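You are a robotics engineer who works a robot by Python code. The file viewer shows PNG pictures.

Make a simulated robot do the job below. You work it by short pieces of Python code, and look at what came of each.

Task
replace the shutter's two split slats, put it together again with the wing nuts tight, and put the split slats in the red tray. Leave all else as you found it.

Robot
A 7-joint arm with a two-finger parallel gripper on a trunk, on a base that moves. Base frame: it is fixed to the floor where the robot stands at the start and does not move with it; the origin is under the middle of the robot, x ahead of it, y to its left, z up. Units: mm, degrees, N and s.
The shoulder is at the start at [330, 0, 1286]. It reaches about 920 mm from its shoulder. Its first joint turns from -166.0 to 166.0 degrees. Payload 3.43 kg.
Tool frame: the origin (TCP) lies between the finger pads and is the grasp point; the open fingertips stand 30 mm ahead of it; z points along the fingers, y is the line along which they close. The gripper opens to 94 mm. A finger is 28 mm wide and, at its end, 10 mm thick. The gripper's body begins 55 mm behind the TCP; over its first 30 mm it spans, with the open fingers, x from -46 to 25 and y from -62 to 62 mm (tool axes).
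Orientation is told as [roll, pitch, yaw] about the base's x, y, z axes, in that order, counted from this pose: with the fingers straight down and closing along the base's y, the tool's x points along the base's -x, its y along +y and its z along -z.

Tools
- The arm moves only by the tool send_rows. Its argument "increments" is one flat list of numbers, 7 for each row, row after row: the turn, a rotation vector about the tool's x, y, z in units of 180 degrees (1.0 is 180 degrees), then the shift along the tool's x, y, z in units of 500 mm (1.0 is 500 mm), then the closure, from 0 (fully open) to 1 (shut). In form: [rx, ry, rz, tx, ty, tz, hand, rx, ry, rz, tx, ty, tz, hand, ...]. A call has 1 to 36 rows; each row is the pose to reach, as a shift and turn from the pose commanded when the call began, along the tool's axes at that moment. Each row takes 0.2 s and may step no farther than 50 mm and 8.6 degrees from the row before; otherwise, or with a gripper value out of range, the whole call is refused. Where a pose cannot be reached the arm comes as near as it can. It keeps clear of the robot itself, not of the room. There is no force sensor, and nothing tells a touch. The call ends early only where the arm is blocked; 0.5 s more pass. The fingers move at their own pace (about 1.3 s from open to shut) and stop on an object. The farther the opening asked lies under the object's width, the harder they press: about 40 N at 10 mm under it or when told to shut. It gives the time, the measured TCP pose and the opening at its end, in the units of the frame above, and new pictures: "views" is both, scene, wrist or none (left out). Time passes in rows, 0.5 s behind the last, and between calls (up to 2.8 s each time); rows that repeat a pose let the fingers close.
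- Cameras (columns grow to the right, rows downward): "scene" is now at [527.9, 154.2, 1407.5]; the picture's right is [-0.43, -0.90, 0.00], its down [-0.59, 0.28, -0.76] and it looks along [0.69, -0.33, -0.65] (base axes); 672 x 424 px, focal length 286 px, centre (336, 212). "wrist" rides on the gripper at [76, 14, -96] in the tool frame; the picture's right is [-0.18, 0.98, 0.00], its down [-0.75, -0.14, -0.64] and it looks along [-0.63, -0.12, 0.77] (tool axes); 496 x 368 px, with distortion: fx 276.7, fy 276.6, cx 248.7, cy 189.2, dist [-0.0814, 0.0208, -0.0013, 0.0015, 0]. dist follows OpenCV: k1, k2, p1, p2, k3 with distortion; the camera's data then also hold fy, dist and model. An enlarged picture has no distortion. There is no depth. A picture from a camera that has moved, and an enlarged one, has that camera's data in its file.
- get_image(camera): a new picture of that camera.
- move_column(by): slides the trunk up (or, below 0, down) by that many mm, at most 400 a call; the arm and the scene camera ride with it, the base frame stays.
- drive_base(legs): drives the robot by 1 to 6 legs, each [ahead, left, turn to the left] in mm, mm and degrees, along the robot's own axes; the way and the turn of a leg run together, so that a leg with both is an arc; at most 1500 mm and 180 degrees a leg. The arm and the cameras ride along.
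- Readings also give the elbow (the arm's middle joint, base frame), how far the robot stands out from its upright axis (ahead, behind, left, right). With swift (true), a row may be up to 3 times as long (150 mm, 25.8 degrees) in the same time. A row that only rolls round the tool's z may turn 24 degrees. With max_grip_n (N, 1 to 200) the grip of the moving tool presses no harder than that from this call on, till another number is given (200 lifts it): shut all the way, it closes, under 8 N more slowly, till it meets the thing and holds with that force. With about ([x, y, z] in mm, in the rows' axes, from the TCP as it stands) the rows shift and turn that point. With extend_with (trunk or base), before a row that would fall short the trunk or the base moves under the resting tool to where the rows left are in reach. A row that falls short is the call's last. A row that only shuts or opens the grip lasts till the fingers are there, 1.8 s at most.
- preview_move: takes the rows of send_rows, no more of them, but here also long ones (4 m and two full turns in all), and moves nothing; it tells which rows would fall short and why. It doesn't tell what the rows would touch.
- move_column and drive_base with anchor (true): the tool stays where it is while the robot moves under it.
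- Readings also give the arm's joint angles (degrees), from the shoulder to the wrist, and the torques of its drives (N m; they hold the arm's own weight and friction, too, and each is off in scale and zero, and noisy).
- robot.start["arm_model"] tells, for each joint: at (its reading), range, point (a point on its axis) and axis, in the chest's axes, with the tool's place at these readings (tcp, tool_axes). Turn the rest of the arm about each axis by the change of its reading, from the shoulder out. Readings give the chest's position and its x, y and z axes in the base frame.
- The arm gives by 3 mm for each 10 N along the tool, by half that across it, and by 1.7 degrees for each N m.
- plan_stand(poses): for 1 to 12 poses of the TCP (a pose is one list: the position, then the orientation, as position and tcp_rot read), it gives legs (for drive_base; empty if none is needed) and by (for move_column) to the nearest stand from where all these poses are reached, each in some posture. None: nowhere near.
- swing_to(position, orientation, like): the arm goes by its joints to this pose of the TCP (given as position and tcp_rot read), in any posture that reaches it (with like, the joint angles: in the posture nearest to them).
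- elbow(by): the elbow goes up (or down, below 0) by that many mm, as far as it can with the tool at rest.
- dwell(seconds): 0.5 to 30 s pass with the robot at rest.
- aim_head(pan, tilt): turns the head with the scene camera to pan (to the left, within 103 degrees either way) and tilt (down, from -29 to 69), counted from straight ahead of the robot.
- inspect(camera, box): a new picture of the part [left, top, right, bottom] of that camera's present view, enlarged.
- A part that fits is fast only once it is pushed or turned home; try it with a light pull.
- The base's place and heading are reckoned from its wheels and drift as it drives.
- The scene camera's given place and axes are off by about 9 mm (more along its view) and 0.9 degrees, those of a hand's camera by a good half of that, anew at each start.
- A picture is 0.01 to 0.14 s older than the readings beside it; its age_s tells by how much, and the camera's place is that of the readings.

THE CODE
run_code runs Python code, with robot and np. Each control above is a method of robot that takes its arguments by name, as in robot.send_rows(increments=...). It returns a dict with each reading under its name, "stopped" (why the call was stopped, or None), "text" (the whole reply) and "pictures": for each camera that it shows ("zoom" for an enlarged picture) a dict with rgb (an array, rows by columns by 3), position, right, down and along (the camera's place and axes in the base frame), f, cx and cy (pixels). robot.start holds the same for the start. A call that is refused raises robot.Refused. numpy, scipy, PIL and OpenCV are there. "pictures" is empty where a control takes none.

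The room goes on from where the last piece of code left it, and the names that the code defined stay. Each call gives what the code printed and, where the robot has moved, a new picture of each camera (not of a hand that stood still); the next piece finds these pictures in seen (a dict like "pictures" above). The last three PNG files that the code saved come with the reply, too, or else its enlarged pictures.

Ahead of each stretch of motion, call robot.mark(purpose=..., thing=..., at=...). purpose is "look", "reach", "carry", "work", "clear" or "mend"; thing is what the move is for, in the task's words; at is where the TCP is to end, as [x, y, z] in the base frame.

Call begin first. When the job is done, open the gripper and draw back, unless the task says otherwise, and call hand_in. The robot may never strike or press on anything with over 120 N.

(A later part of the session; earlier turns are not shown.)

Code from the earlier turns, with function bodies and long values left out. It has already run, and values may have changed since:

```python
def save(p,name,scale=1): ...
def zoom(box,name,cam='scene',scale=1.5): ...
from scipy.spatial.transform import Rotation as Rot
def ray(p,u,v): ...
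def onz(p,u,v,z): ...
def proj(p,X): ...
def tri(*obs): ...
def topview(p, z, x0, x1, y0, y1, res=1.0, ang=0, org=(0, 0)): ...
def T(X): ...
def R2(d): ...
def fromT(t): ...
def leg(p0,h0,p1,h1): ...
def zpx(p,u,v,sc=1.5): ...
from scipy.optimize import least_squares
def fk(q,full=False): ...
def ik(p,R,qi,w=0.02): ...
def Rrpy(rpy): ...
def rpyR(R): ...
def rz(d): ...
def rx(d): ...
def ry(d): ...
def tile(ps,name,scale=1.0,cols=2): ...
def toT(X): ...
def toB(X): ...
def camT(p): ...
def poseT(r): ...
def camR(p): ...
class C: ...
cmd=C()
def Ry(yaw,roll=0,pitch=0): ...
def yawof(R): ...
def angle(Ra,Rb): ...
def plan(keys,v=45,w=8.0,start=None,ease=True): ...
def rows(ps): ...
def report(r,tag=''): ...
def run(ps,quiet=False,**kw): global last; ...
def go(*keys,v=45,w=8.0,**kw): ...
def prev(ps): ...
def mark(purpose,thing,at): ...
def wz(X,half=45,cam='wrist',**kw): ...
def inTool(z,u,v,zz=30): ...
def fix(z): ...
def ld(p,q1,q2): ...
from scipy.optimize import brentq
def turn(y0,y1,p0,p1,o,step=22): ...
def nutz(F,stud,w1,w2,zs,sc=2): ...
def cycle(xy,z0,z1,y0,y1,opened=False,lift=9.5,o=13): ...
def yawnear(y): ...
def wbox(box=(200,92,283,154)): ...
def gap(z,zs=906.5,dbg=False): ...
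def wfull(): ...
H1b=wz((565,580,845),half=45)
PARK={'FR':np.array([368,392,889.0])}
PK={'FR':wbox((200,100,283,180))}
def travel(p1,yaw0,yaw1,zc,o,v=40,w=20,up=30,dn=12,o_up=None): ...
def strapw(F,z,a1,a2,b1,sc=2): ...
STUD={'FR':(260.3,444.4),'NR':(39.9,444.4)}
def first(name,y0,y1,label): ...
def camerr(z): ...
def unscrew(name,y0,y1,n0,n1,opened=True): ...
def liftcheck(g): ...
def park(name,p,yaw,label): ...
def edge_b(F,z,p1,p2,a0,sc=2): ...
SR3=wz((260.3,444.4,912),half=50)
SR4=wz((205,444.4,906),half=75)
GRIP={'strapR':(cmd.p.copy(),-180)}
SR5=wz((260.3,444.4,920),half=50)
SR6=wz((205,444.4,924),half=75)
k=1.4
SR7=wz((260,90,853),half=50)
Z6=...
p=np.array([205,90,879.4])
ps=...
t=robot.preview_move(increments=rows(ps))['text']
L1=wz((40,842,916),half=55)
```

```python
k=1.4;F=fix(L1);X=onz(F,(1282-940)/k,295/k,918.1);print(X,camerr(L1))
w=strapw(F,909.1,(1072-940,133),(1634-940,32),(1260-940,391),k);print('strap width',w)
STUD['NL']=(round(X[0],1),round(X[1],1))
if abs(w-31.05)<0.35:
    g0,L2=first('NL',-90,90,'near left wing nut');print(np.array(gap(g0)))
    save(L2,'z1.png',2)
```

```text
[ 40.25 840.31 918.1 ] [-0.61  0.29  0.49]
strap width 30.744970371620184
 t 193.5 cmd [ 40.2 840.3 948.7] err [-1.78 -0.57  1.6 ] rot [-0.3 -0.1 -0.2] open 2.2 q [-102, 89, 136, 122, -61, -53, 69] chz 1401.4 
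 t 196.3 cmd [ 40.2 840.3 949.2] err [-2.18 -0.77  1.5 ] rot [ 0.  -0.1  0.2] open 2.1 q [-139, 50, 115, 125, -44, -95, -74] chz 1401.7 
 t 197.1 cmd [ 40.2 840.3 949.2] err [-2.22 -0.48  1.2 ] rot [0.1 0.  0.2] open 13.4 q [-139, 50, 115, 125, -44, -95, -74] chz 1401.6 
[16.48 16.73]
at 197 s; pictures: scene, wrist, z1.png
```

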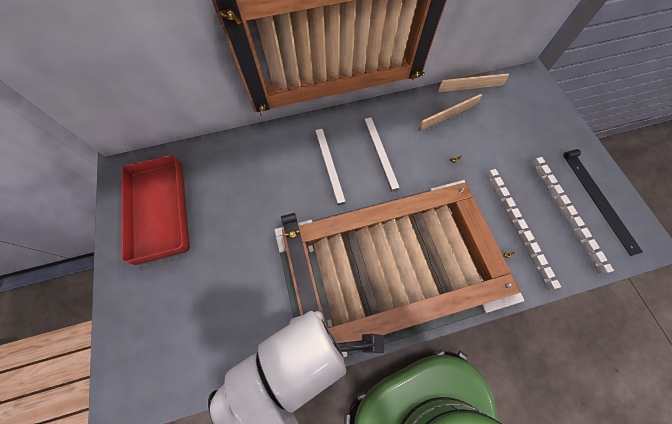

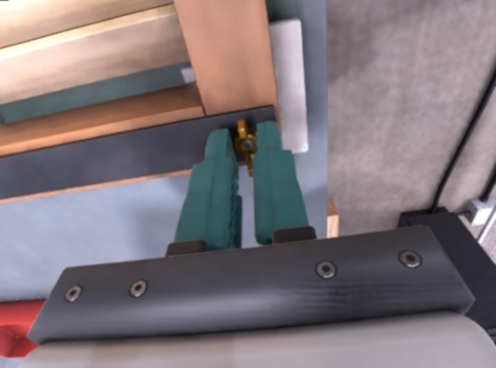

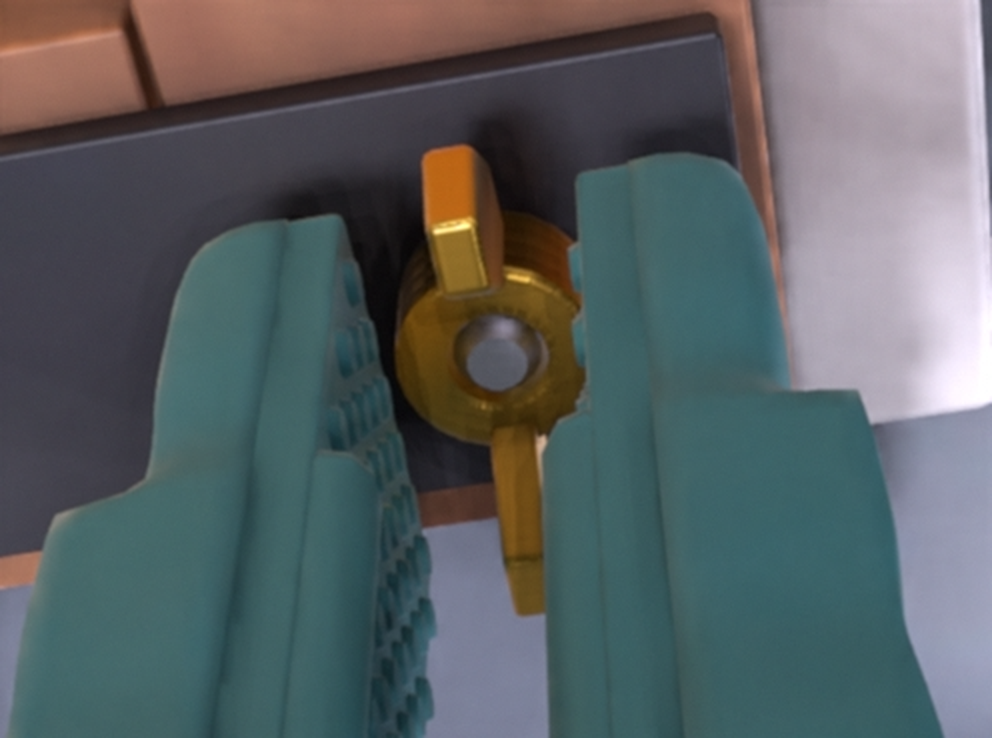

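```python
X,e=tri((fix(L1),(1282-940)/1.4,295/1.4),(fix(L2),497/2,364/2));print(X,e)
STUD['NL']=(round(X[0],1),round(X[1],1))
def unscrew(name,y0,y1,n0,n1,opened=True):
    xy=STUD[name];m0=None
    for n in range(n0,n1):
        pre=1.4 if n>=9 else 0
        r=run(cycle(xy,948.7+0.5*n,949.2+pre+0.5*n,y0,y1,opened=(opened and n==n0)),quiet=True)
        g=wbox((200,86,283,148));m=gap(g);ez=(camerr(g)[2]+poseT(r)[0][2]-cmd.p[2])/2
        print(n,'open',r['opening'],'gap',np.array(m),'ez %.1f'%ez,np.round(r['joint angles']).astype(int).tolist(),r['joint torques'][1:4])
        assert 1.2<r['opening']<3.6
        if n>=9 and m0 is not None and abs(m[0]-m0-0.55)>0.65: print('maybe free');break
        m0=m[0]
    return g
if abs(X[2]-918.1)<1:
    g=unscrew('NL',-90,90,1,12);save(g,'z1.png',1.2)
```

```text
[ 40.18 840.04 917.6 ] [0.0, 0.0]
1 open 2.4 gap [16.11 16.78] ez 1.5 [-140, 49, 115, 125, -44, -96, -73] [7.37, -4.99, 4.84]
2 open 2.4 gap [17.29 15.91] ez 0.9 [-140, 50, 115, 124, -44, -96, -73] [8.62, -5.11, 6.33]
3 open 2.4 gap [17.7  18.13] ez 2.4 [-139, 50, 114, 124, -44, -96, -73] [7.74, -5.12, 5.62]
4 open 2.4 gap [17.37 16.09] ez 2.3 [-139, 50, 114, 125, -44, -96, -73] [7.64, -5.02, 5.17]
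5 open 2.4 gap [18.81 16.43] ez 1.5 [-139, 50, 115, 125, -45, -96, -74] [9.25, -5.33, 6.13]
6 open 2.4 gap [18.22 16.79] ez 1.4 [-139, 50, 114, 125, -45, -96, -74] [7.89, -4.63, 6.03]
7 open 2.4 gap [19.26 17.24] ez 3.3 [-139, 50, 114, 125, -45, -96, -74] [7.48, -3.72, 5.42]
8 open 2.4 gap [20.27 17.31] ez 2.4 [-140, 50, 114, 125, -44, -97, -73] [7.98, -5.14, 5.78]
9 open 2.4 gap [20.52 16.17] ez 1.2 [-139, 50, 114, 125, -45, -96, -74] [8.28, -5.49, 6.25]
10 open 2.4 gap [22.05 16.48] ez 0.4 [-139, 50, 114, 125, -44, -96, -73] [8.75, -4.13, 6.02]
maybe free
at 259 s; pictures: scene, wrist, z1.png
```

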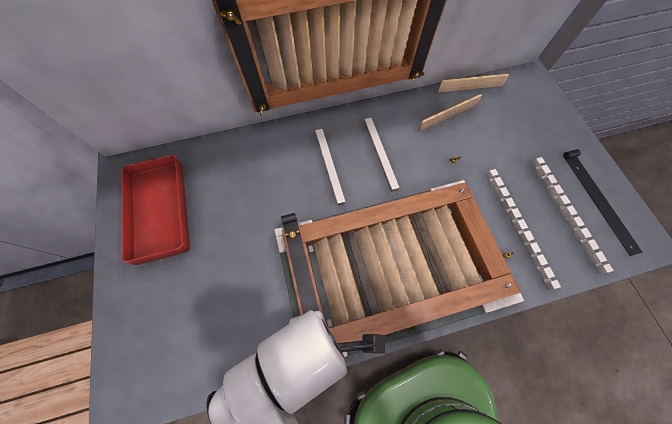

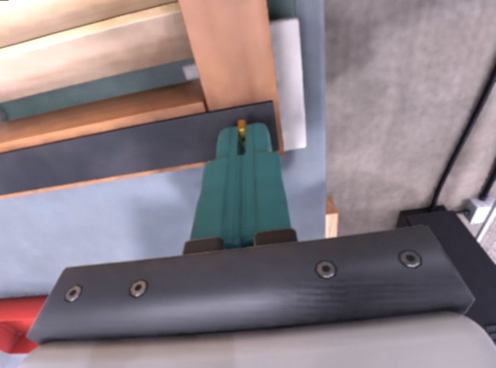

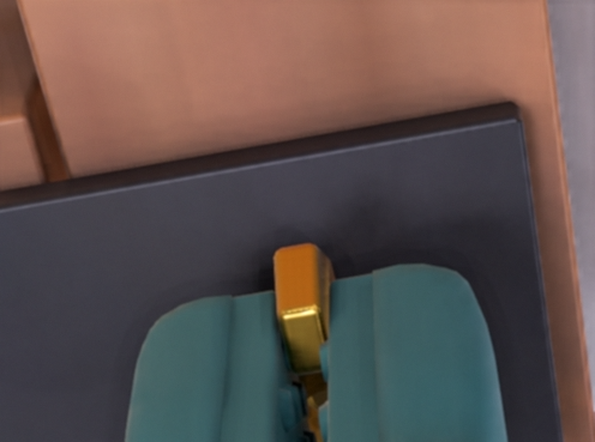

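```python
mark('carry','near left wing nut',(60,925,888.5))
if liftcheck(g):
    g=park('NL',(60,925,888.5),90,'near left wing nut')
save(g,'z1.png')
```

```text
rose 2.52 ez 1.8280712497490867
 t 262.1 cmd [ 60.  925.  888.5] err [-1.11 -0.74  2.2 ] rot [ 0.3 -0.  -0.1] open 2.4 q [-130, 48, 107, 104, -45, -87, -63] chz 1399.9 
contact err [-1.62 -0.04  2.01]
at 262 s; pictures: scene, wrist, z1.png
```

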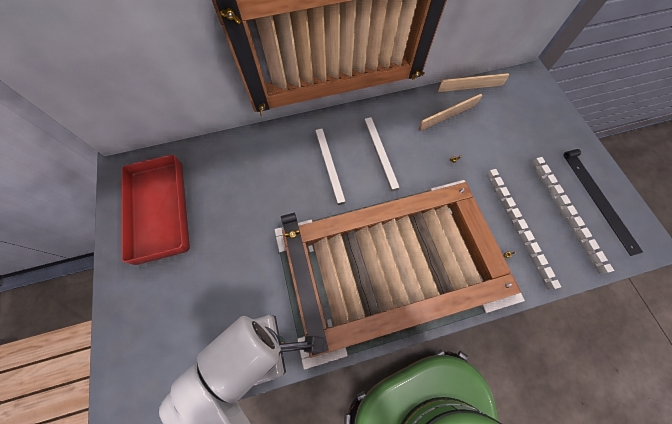

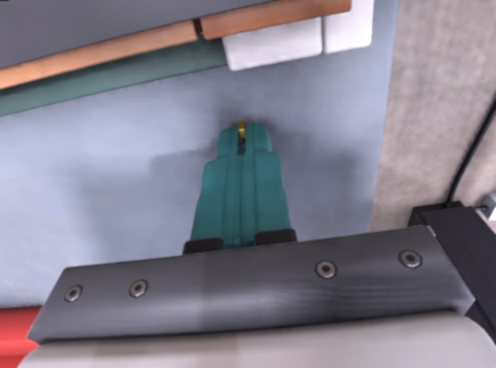

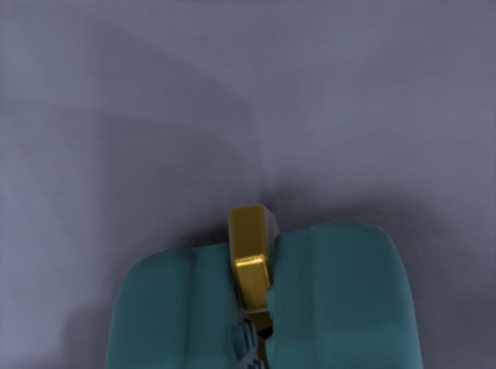

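```python
mark('clear','near left wing nut',cmd.p+[0,0,20])
run([(cmd.p,cmd.R,13)]);PK['NL']=wbox((200,100,283,180))
mark('reach','far left wing nut',(260.5,840,964))
ps=travel((260.5,840,964),90,-90,975,14,v=30,w=16)
t=robot.preview_move(increments=rows(ps))['text'];print(len(ps),t)
if t.startswith('every'): run(ps,swift=True)
L3=wz((260.5,840,916),half=55);tile([PK['NL'],L3],'z1.png',1.4)
```

```text
t 262.9 cmd [ 60.  925.  888.5] err [-0.75 -0.77  1.8 ] rot [ 0.3 -0.  -0.1] open 13.2 q [-130, 48, 107, 104, -44, -87, -63] chz 1399.9 
19 every row is in reach
 t 267.0 cmd [260.5 840.  964. ] err [-0.12 -0.27  1.8 ] rot [ 0.1  0.2 -0.1] open 13.2 q [-80, 72, 110, 99, -69, -74, 74] chz 1398.3
at 267 s; pictures: scene, wrist, z1.png
```

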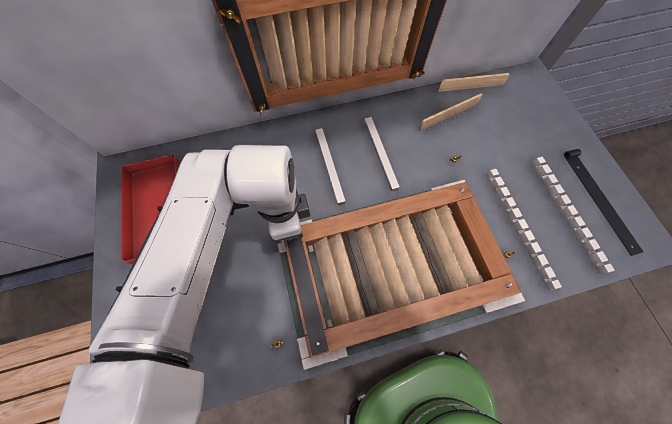

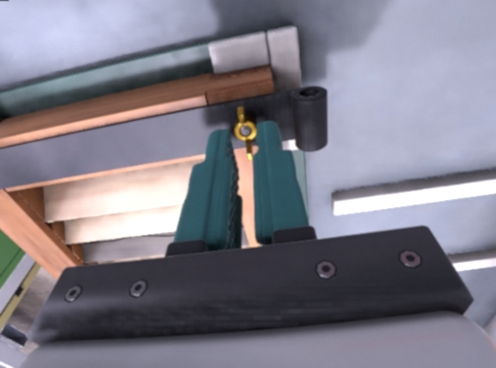

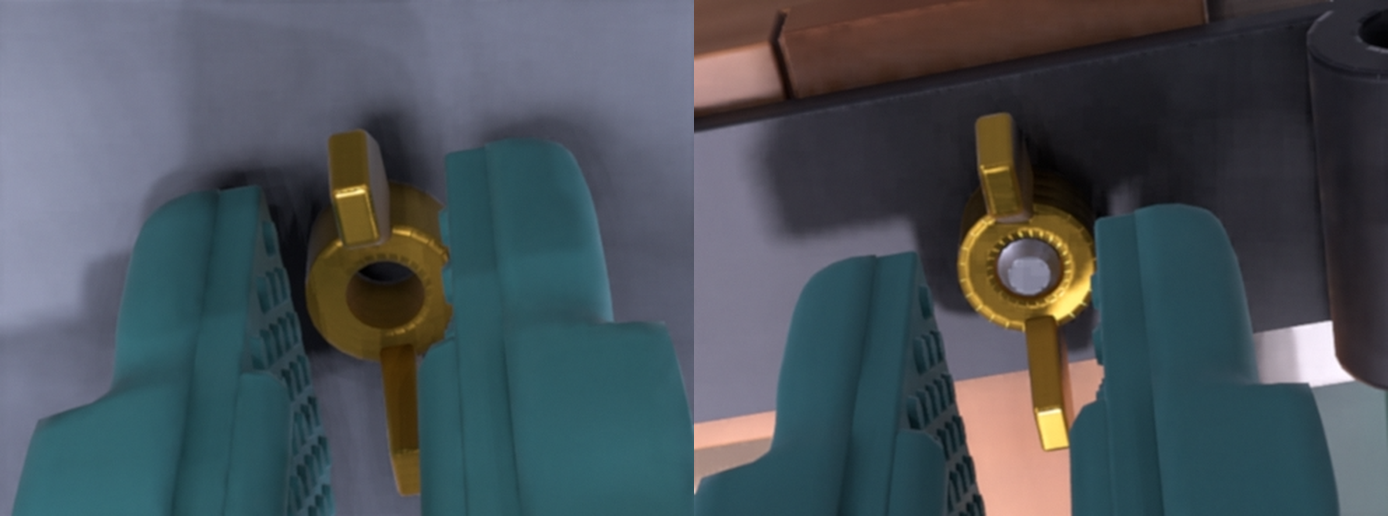

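```python
k=1.4;F=fix(L3);X=onz(F,(1029-694)/k,275/k,917.8);print(X,camerr(L3))
STUD['FL']=(round(X[0],1),round(X[1],1))
g0,L4=first('FL',-90,90,'far left wing nut');print(np.array(gap(g0)))
save(L4,'z1.png',2)
```

```text
[259.99 841.06 917.8 ] [ 0.52 -0.08  1.74]
 t 269.0 cmd [260.  841.1 948.7] err [ 0.08 -1.76  2.5 ] rot [0.1 0.2 0. ] open 2.3 q [-80, 71, 111, 98, -67, -73, 74] chz 1398.4 
 t 271.6 cmd [260.  841.1 949.2] err [-0.  -2.2  2.4] rot [-0.3  0.  -0.2] open 2.3 q [-89, 42, 86, 101, -43, -100, -86] chz 1399.4 
 t 272.3 cmd [260.  841.1 949.2] err [-0.77 -0.24  0.2 ] rot [-0.2  0.  -0.1] open 13.0 q [-89, 42, 86, 100, -42, -100, -86] chz 1399.3 
[15.76 16.81]
at 272 s; pictures: scene, wrist, z1.png
```

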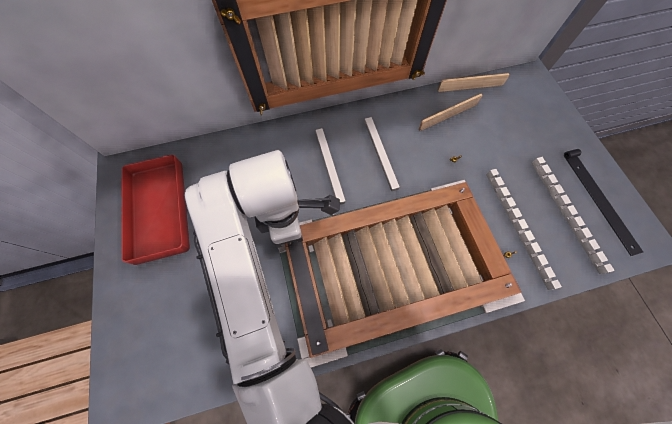

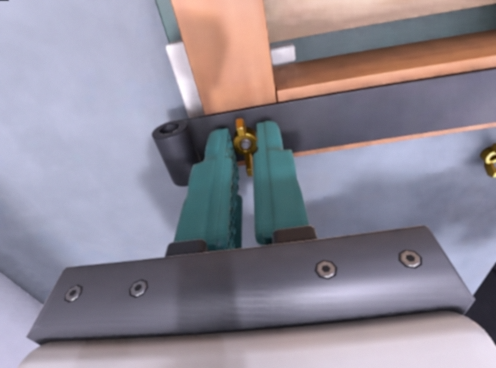

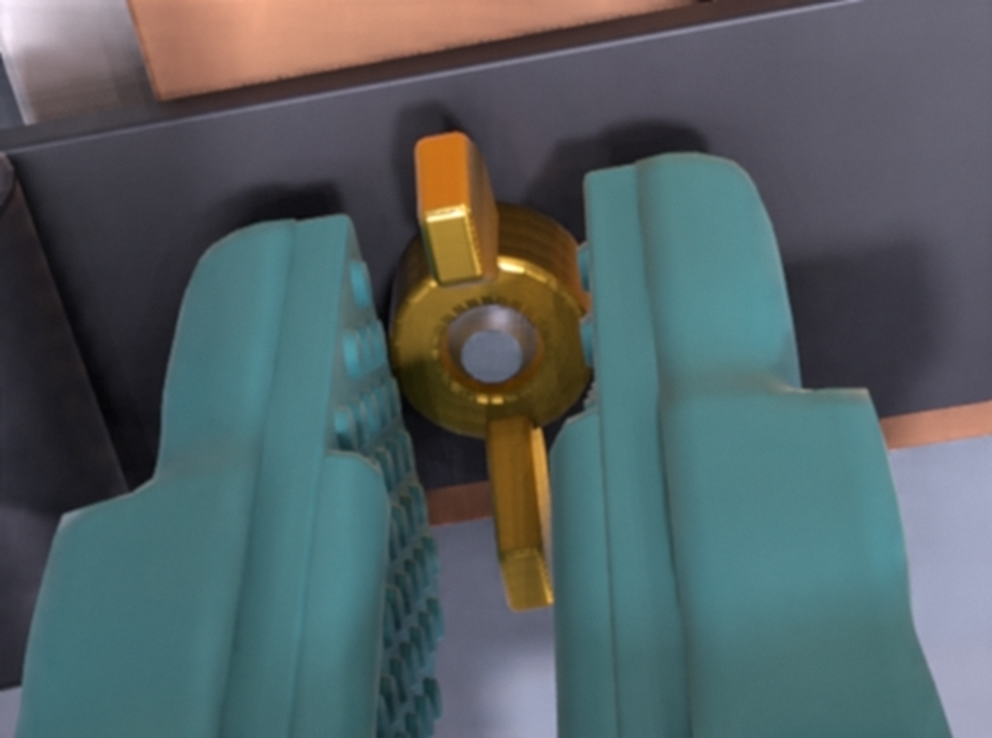

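```python
X,e=tri((fix(L3),(1029-694)/1.4,275/1.4),(fix(L4),491/2,356/2));print(X,e)
STUD['FL']=(round(X[0],1),round(X[1],1))
DZ={'FR':0,'NR':0,'NL':-0.7,'FL':round(X[2]-918.1,1)}
def unscrew(name,y0,y1,n0,n1,opened=True):
    xy=STUD[name];m0=None;d=DZ[name]
    for n in range(n0,n1):
        pre=1.4 if n>=9 else 0
        r=run(cycle(xy,948.7+d+0.5*n,949.2+d+pre+0.5*n,y0,y1,opened=(opened and n==n0)),quiet=True)
        g=wbox((200,86,283,148));m=gap(g);ez=(camerr(g)[2]+poseT(r)[0][2]-cmd.p[2])/2
        print(n,'open',r['opening'],'gap',np.array(m),'ez %.1f'%ez,np.round(r['joint angles']).astype(int).tolist(),r['joint torques'][1:4])
        assert 1.2<r['opening']<3.6
        if n>=10 and m0 is not None and abs(m[0]-m0-0.55)>0.55: print('maybe free');break
        m0=m[0]
    return g
if abs(X[2]-918.1)<2:
    g=unscrew('FL',-90,90,1,11);save(g,'z1.png',1.2)
```

```text
[260.37 840.53 916.99] [0.5, 0.5]
1 open 1.9 gap [16.25 16.52] ez 1.7 [-89, 41, 86, 100, -42, -101, -86] [11.16, -5.38, 4.6]
2 open 1.9 gap [16.94 16.86] ez 0.5 [-90, 40, 86, 101, -41, -101, -86] [10.27, -4.66, 5.45]
3 open 1.9 gap [17.36 16.11] ez 0.4 [-89, 40, 86, 101, -41, -101, -86] [11.82, -6.71, 5.95]
4 open 1.9 gap [17.96 16.72] ez 0.7 [-89, 40, 85, 101, -41, -102, -85] [11.4, -5.73, 5.37]
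5 open 1.9 gap [18.41 16.02] ez 0.6 [-89, 40, 85, 101, -40, -102, -85] [11.93, -6.75, 6.12]
6 open 1.9 gap [18.8 15.8] ez 0.5 [-89, 40, 84, 101, -40, -102, -85] [12.71, -7.1, 6.55]
7 open 1.9 gap [19.17 16.52] ez 0.2 [-89, 39, 84, 101, -40, -102, -84] [12.4, -6.57, 6.27]
8 open 1.9 gap [19.5  16.41] ez 1.3 [-90, 39, 84, 101, -40, -103, -84] [10.33, -5.42, 5.45]
9 open 1.9 gap [20.07 14.53] ez -0.1 [-90, 38, 84, 102, -40, -103, -84] [13.2, -6.98, 6.74]
10 open 1.9 gap [21.76 16.19] ez 0.6 [-89, 38, 83, 102, -40, -103, -84] [11.7, -5.86, 5.92]
maybe free
at 333 s; pictures: scene, wrist, z1.png
```

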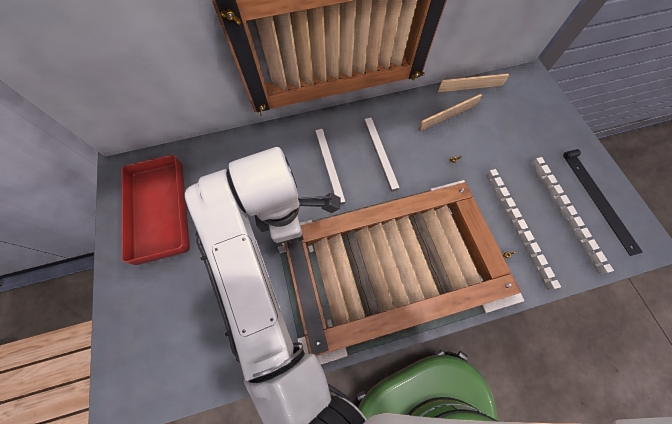

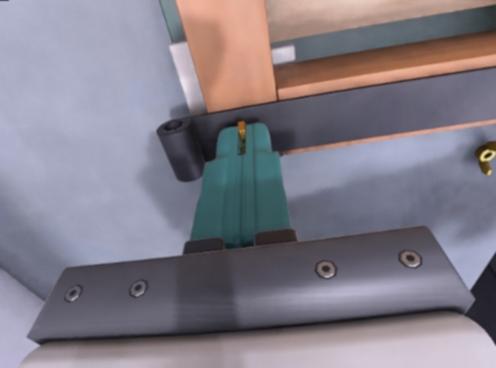

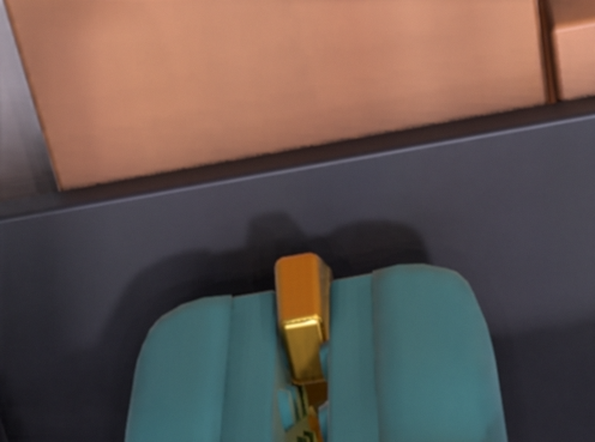

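```python
mark('carry','far left wing nut',(250,925,888))
if liftcheck(g):
    g=park('FL',(250,925,888),90,'far left wing nut')
    mark('clear','far left wing nut',cmd.p+[0,0,20])
    run([(cmd.p,cmd.R,13)]);PK['FL']=wbox((200,100,283,180))
    mark('reach','left hinge strap',(205,840.4,948))
    ps=travel((205,840.4,948),90,0,968,38,w=8.3,v=35)
    t=robot.preview_move(increments=rows(ps))['text'];print(t)
    if t.startswith('every'): run(ps)
    SL1=wz((260.3,840.4,912),half=50);SL1b=wz((205,840.4,906),half=75)
    tile([PK['FL'],SL1,SL1b],'z1.png',1.4)
```

```text
rose 3.59 ez 1.1415982174912642
 t 336.2 cmd [250. 925. 888.] err [-0.25 -0.36  2.4 ] rot [-0.1  0.   0. ] open 1.9 q [-90, 40, 81, 84, -39, -91, -70] chz 1400.6 
contact err [0.85 1.61 0.66]
 t 337.0 cmd [250. 925. 888.] err [ 0.73 -0.73 -0.3 ] rot [0. 0. 0.] open 13.1 q [-90, 40, 81, 84, -39, -91, -70] chz 1400.4 
every row is in reach
 t 341.5 cmd [205.  840.4 948. ] err [-1.32 -0.94  1.1 ] rot [0. 0. 0.] open 37.6 q [-97, 55, 103, 107, -53, -89, -5] chz 1400.9
at 342 s; pictures: scene, wrist, z1.png
```

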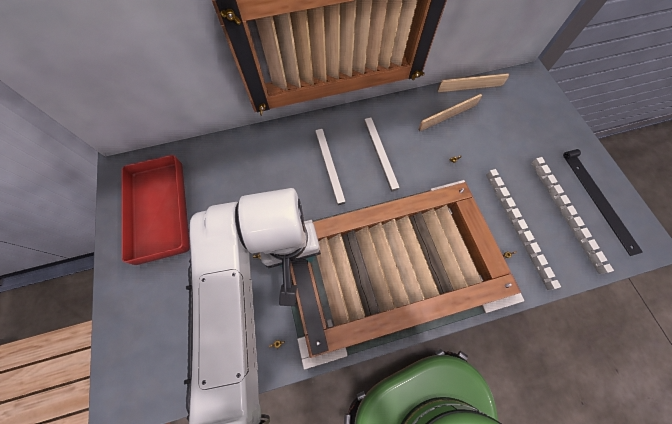

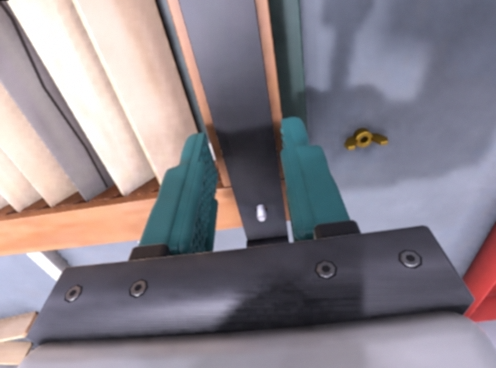

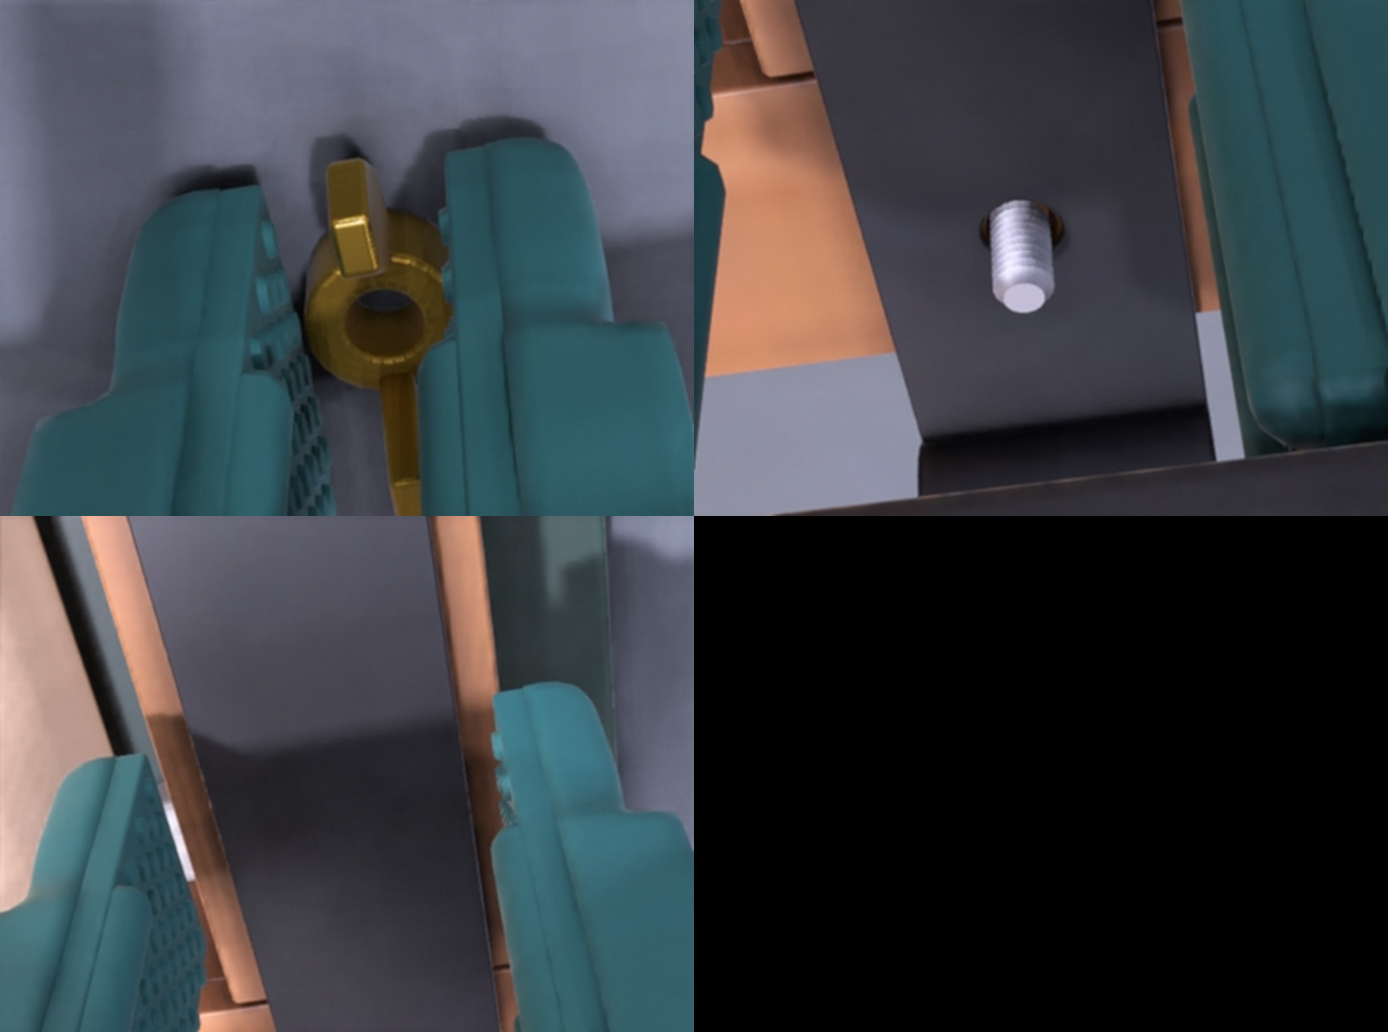

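```python
k=1.4;F=fix(SL1b)
print('edges',onz(F,130/k,0,908.3),onz(F,274/k,516/k,908.3),onz(F,429/k,0,908.3),onz(F,499/k,516/k,908.3),'stud',onz(fix(SL1),(1024-694)/k,298/k,917.3))
p=np.array([205,840.4,935.0]);mark('reach','left hinge strap',p)
run([(p+[0,0,5],cmd.R,37),(p,cmd.R,37),(p,cmd.R,18)])
GRIP['strapL']=(p.copy(),0)
SL2=wz((260.3,840.4,912),half=50)
sc=lambda box:camT(robot.inspect(camera='scene',box=list(box))['pictures']['zoom'])
SL2s=sc((280,305,392,376))
assert 29<last['opening']<33
mark('carry','left hinge strap',(205,1010,879))
r=go((cmd.p+[0,0,18],None,None),v=4.5)
SL3=wz((260.3,840.4,921),half=50);SL3s=sc((280,305,392,376))
tile([SL2,SL3,SL2s,SL3s],'z1.png',1.2)
```

```text
edges [169.06 824.73 908.3 ] [242.36 823.75 908.3 ] [174.92 855.87 908.3 ] [248.3  855.32 908.3 ] stud [260.26 839.6  917.3 ]
 t 342.9 cmd [205.  840.4 935. ] err [-0.62 -0.34  0.8 ] rot [-0.1 -0.   0.1] open 31.8 q [-97, 54, 104, 105, -52, -88, -4] chz 1400.9 
 t 344.3 cmd [205.  840.4 953. ] err [-1.73 -2.14  1.6 ] rot [-0.1 -0.1 -0. ] open 31.5 q [-97, 55, 103, 108, -53, -90, -6] chz 1400.9
at 344 s; pictures: scene, wrist, z1.png
```

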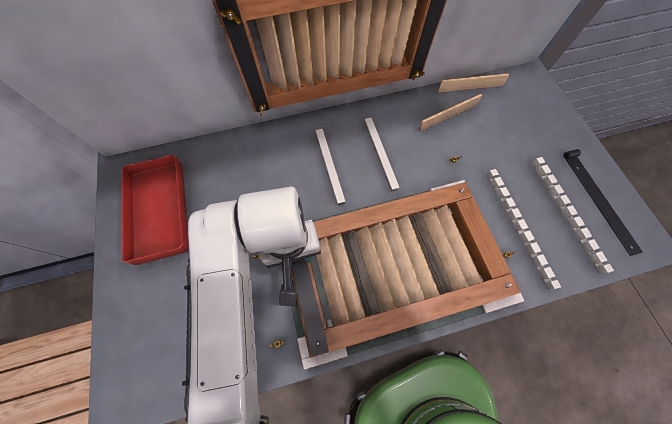

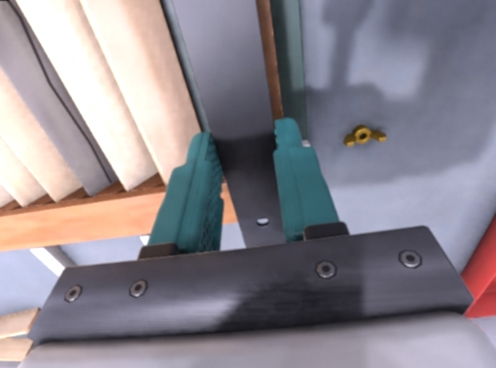

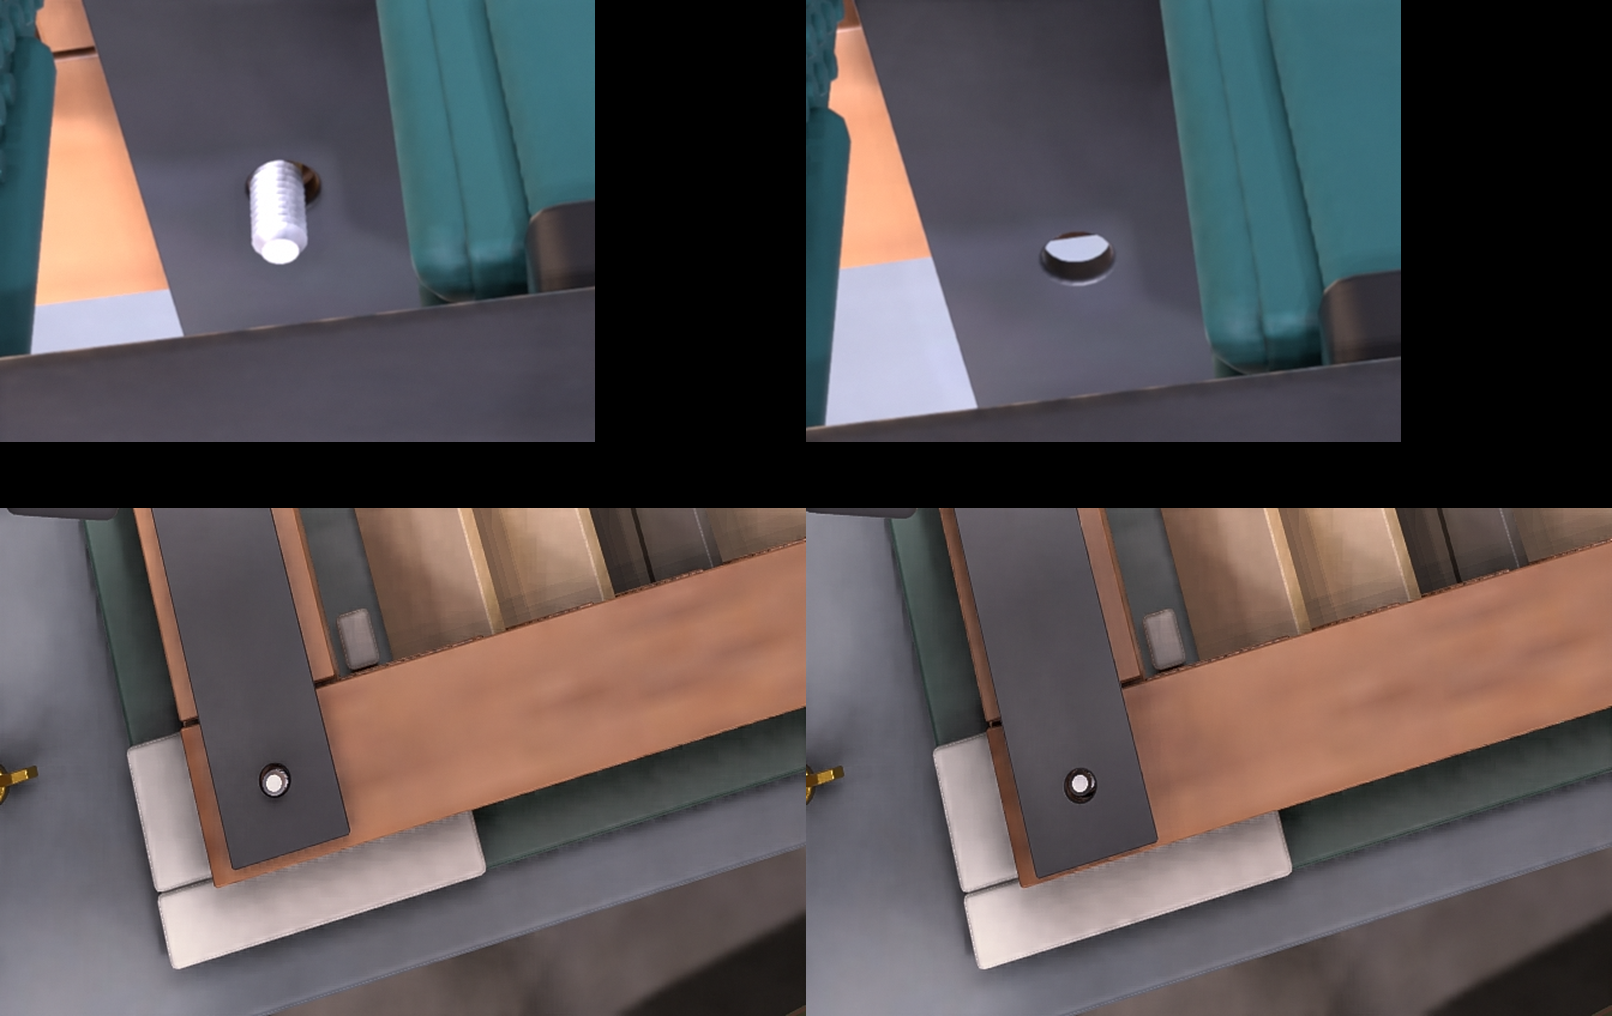

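```python
p=np.array([205,1010,878.8]);mark('carry','left hinge strap',p)
ps=plan([((205,845,962),None,None,12),((205,930,960),None,None,35),((205,1000,925),None,None,35),((205,1010,892),None,None,25),(p,None,None,5)])
run(ps);print(camerr(wbox()))
PARK['strapL']=p;mark('clear','left hinge strap',p+[0,0,40])
run([(p,cmd.R,38)]);SL4=wz((260,1010,853),half=50)
Z7={n:sc(box) for n,box in dict(FR=[405,160,517,231],NR=[440,250,552,321],FL=[265,200,377,271],NL=[280,305,392,376],bars=[300,110,420,210],slats=[410,65,522,136],comb=[470,140,630,300],mid=[330,205,480,335]).items()}
tile([Z7[k] for k in('FL','FR','NL','NR')],'z1.png');save(Z7['bars'],'z2.png',1.5)
```

```text
t 346.9 cmd [ 205.  1010.   878.8] err [-1.22 -0.38  1.  ] rot [-0.1 -0.  -0. ] open 31.5 q [-92, 56, 96, 72, -59, -75, 24] chz 1400.9 
[-2.14  0.2   0.74]
 t 347.7 cmd [ 205.  1010.   878.8] err [-0.96 -0.2   1.  ] rot [0.  0.  0.1] open 37.5 q [-92, 56, 96, 72, -59, -75, 24] chz 1400.9
at 348 s; pictures: scene, wrist, z1.png, z2.png
```

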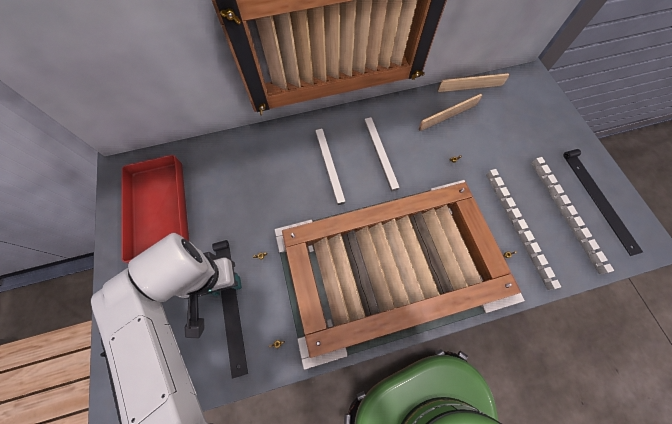

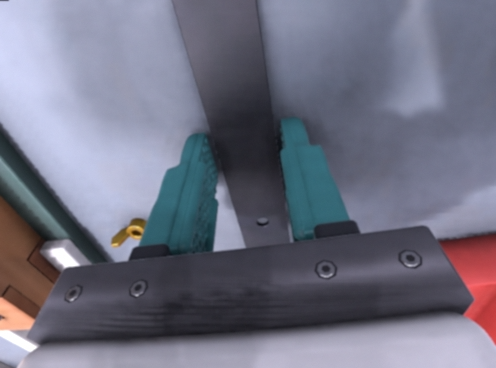

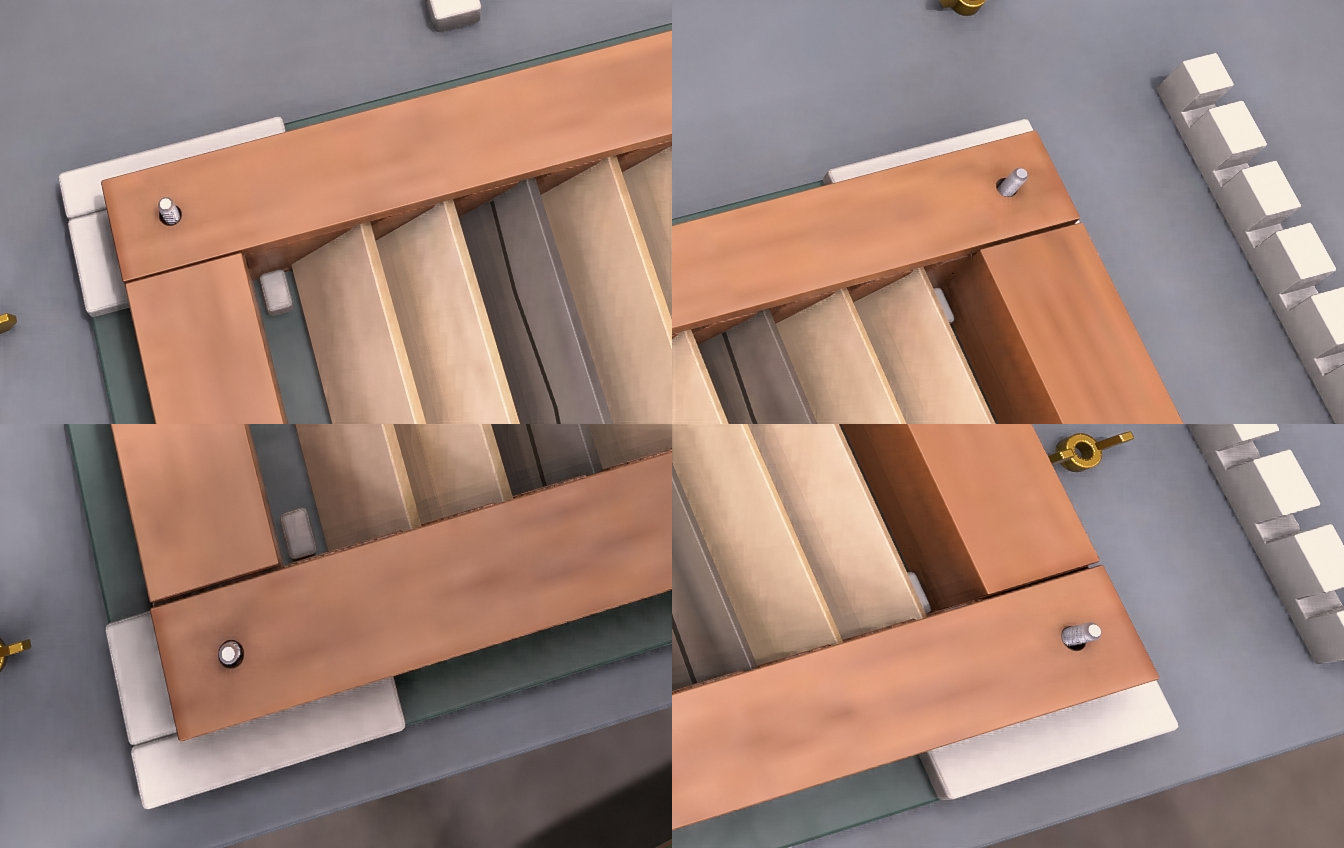

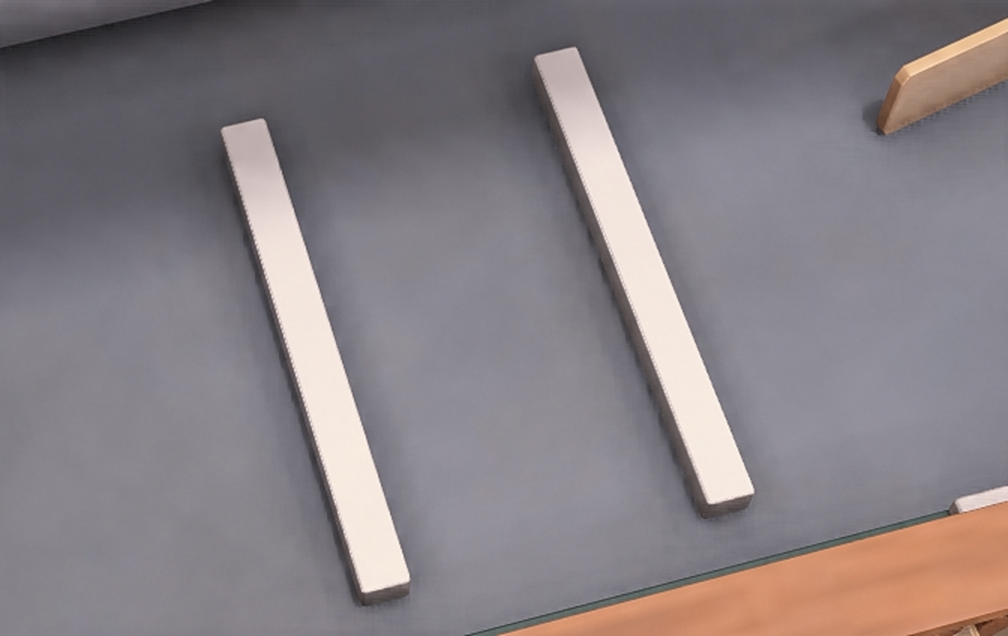

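```python
Z7['nFR']=sc((400,125,512,196));Z7['nNL']=sc((222,310,334,381));Z7['nFL']=sc((205,220,317,291));Z7['sR']=sc((540,140,672,265))
tile([Z7[k] for k in('nFR','nNL','nFL','sR')],'z1.png')
for k in Z7: print(k,Z7[k]['position'],Z7[k]['along'])
```

```text
FR [  66.41  800.03 1482.5 ] [ 0.35 -0.1  -0.93]
NR [  66.41  800.03 1482.5 ] [ 0.35 -0.1  -0.93]
FL [  66.41  800.03 1482.5 ] [ 0.35 -0.1  -0.93]
NL [  66.41  800.03 1482.5 ] [ 0.35 -0.1  -0.93]
bars [  66.41  800.03 1482.5 ] [ 0.35 -0.1  -0.93]
slats [  66.41  800.03 1482.5 ] [ 0.35 -0.1  -0.93]
comb [  66.41  800.03 1482.5 ] [ 0.35 -0.1  -0.93]
mid [  66.41  800.03 1482.5 ] [ 0.35 -0.1  -0.93]
nFR [  66.41  800.03 1482.5 ] [ 0.35 -0.1  -0.93]
nNL [  66.41  800.03 1482.5 ] [ 0.35 -0.1  -0.93]
nFL [  66.41  800.03 1482.5 ] [ 0.35 -0.1  -0.93]
sR [  66.41  800.03 1482.5 ] [ 0.35 -0.1  -0.93]
at 348 s; pictures: z1.png
```

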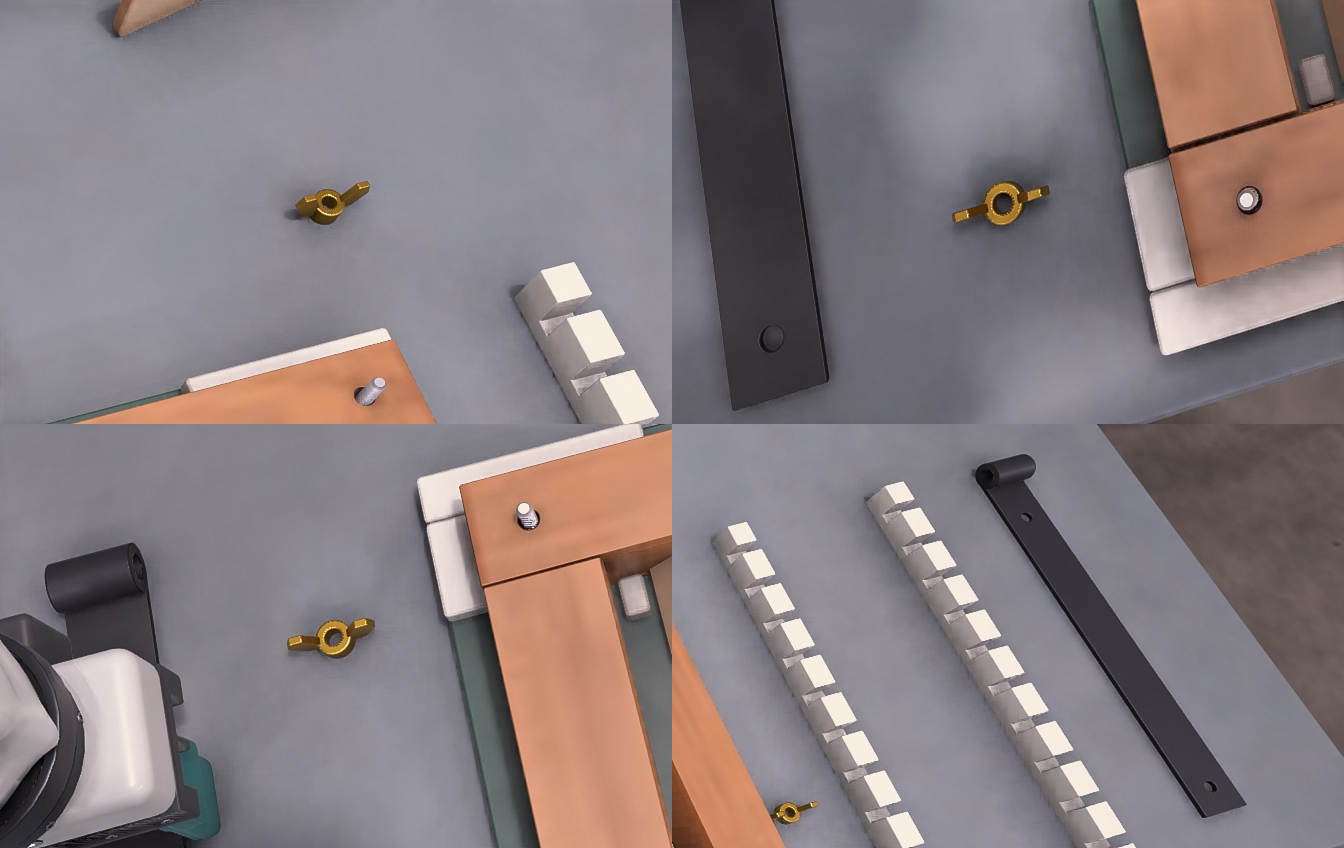

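```python
obs=[('FL',166,204,(260.4,840.4,917.3)),('FR',1022-672,174,(260.3,444.4,918.1)),('NL',228,653-424,(40.2,840.1,917.5)),('NR',1095-672,631-424,(40,444.5,918.0)),
('NR',1081-672,450-424,(100,378,857)),('nFR',329,201,(368,392,857)),('nNL',1003-672,203,(60,924.5,856.3)),('nFL',334,635-424,(250,926,856.3)),
('sR',1026-672,517-424,(259.3,90.3,853)),('sR',1210-672,786-424,(39.2,90.3,853)),('nNL',772-672,338,(40,1010,852.3))]
def scam(z,x):
    q=dict(z);M=Rot.from_rotvec(x[3:6]).as_matrix()@camR(Z7['FR']);q['position']=Z7['FR']['position']+x[:3];q['right'],q['down'],q['along']=M.T;return q
def res(x): return np.concatenate([(proj(scam(Z7[k],x),X)[0]-[u,v])*1710/Z7[k]['f']*0.35 for k,u,v,X in obs])
sol=least_squares(res,np.zeros(6));XS=sol.x;print(XS[:3],np.degrees(XS[3:]),res(XS).reshape(-1,2))
SC=lambda z:scam(z,XS)
B=SC(Z7['bars']);k=1.5
for nm,(top,bot) in dict(b1near=((706,503),(702,517)),b2near=((361,592),(362,604))).items():
    X=onz(B,bot[0]/k,bot[1]/k,850);z=brentq(lambda z:onz(B,top[0]/k,top[1]/k,z)[0]-X[0],840,890);print(nm,X,z)
for u,v in[(706,503),(754,491),(534,58),(577,47),(361,592),(410,581),(220,128),(264,118)]: print(onz(B,u/k,v/k,862))
print('wall',onz(B,0,47/k,850),onz(B,210/k,0,850))
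print('bar from wrist',[onz(fix(H1b),(u-694)/1.4,v/1.4,z) for (u,v,z) in[(927,203,850),(873,270,860),(873,270,862),(873,270,864)]])
```

```text
[-5.26 -0.51 19.79] [-0.05 -0.26  0.29] [[-0.25 -0.13]
 [-0.07 -0.43]
 [ 0.29 -0.01]
 [-0.32  0.26]
 [ 1.29  0.21]
 [-0.67  0.13]
 [ 0.84 -0.9 ]
 [-0.21  1.06]
 [ 0.31 -0.2 ]
 [-0.48  0.24]
 [-0.78 -0.12]]
b1near [326.51 581.11 850.  ] 862.9908639157
b2near [326.75 721.11 850.  ] 862.0461453833976
[326.92 581.58 862.  ]
[326.78 561.72 862.  ]
[549.35 580.93 862.  ]
[549.94 561.11 862.  ]
[326.76 721.57 862.  ]
[326.13 702.22 862.  ]
[550.3  721.07 862.  ]
[550.27 701.7  862.  ]
wall [627.96 802.88 850.  ] [628.21 706.96 850.  ]
bar from wrist [array([551.77, 562.62, 850.  ]), array([558.14, 566.8 , 860.  ]), array([554.93, 564.76, 862.  ]), array([551.73, 562.73, 864.  ])]
at 348 s; pictures: none, as the robot has not moved
```

```python
B=SC(Z7['slats']);save(B,'z2.png',2)
mark('reach','far cover strip',(260.3,499,950))
p0=cmd.p.copy()
ps=plan([(p0+[0,0,20],None,38,12),((210,980,970),None,None,40),((255,600,985),Ry(72),46,45),((260.3,499,965),Ry(90),48,35),((260.3,499,946),None,None,12)],w=8.4)
t=robot.preview_move(increments=rows(ps))['text'];print(len(ps),t)
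if t.startswith('every'): run(ps)
CF0=wz((260.3,444.4,912),half=55);CF0b=wz((260.3,499,906),half=90);tile([CF0,CF0b],'z1.png',1.4)
```

```text
18 every row is in reach
 t 351.7 cmd [260.3 499.  946. ] err [-1.15 -0.94  1.4 ] rot [0.2 0.1 0. ] open 47.3 q [-47, 40, 96, 111, -40, -102, -142] chz 1400.7
at 352 s; pictures: scene, wrist, z2.png, z1.png
```

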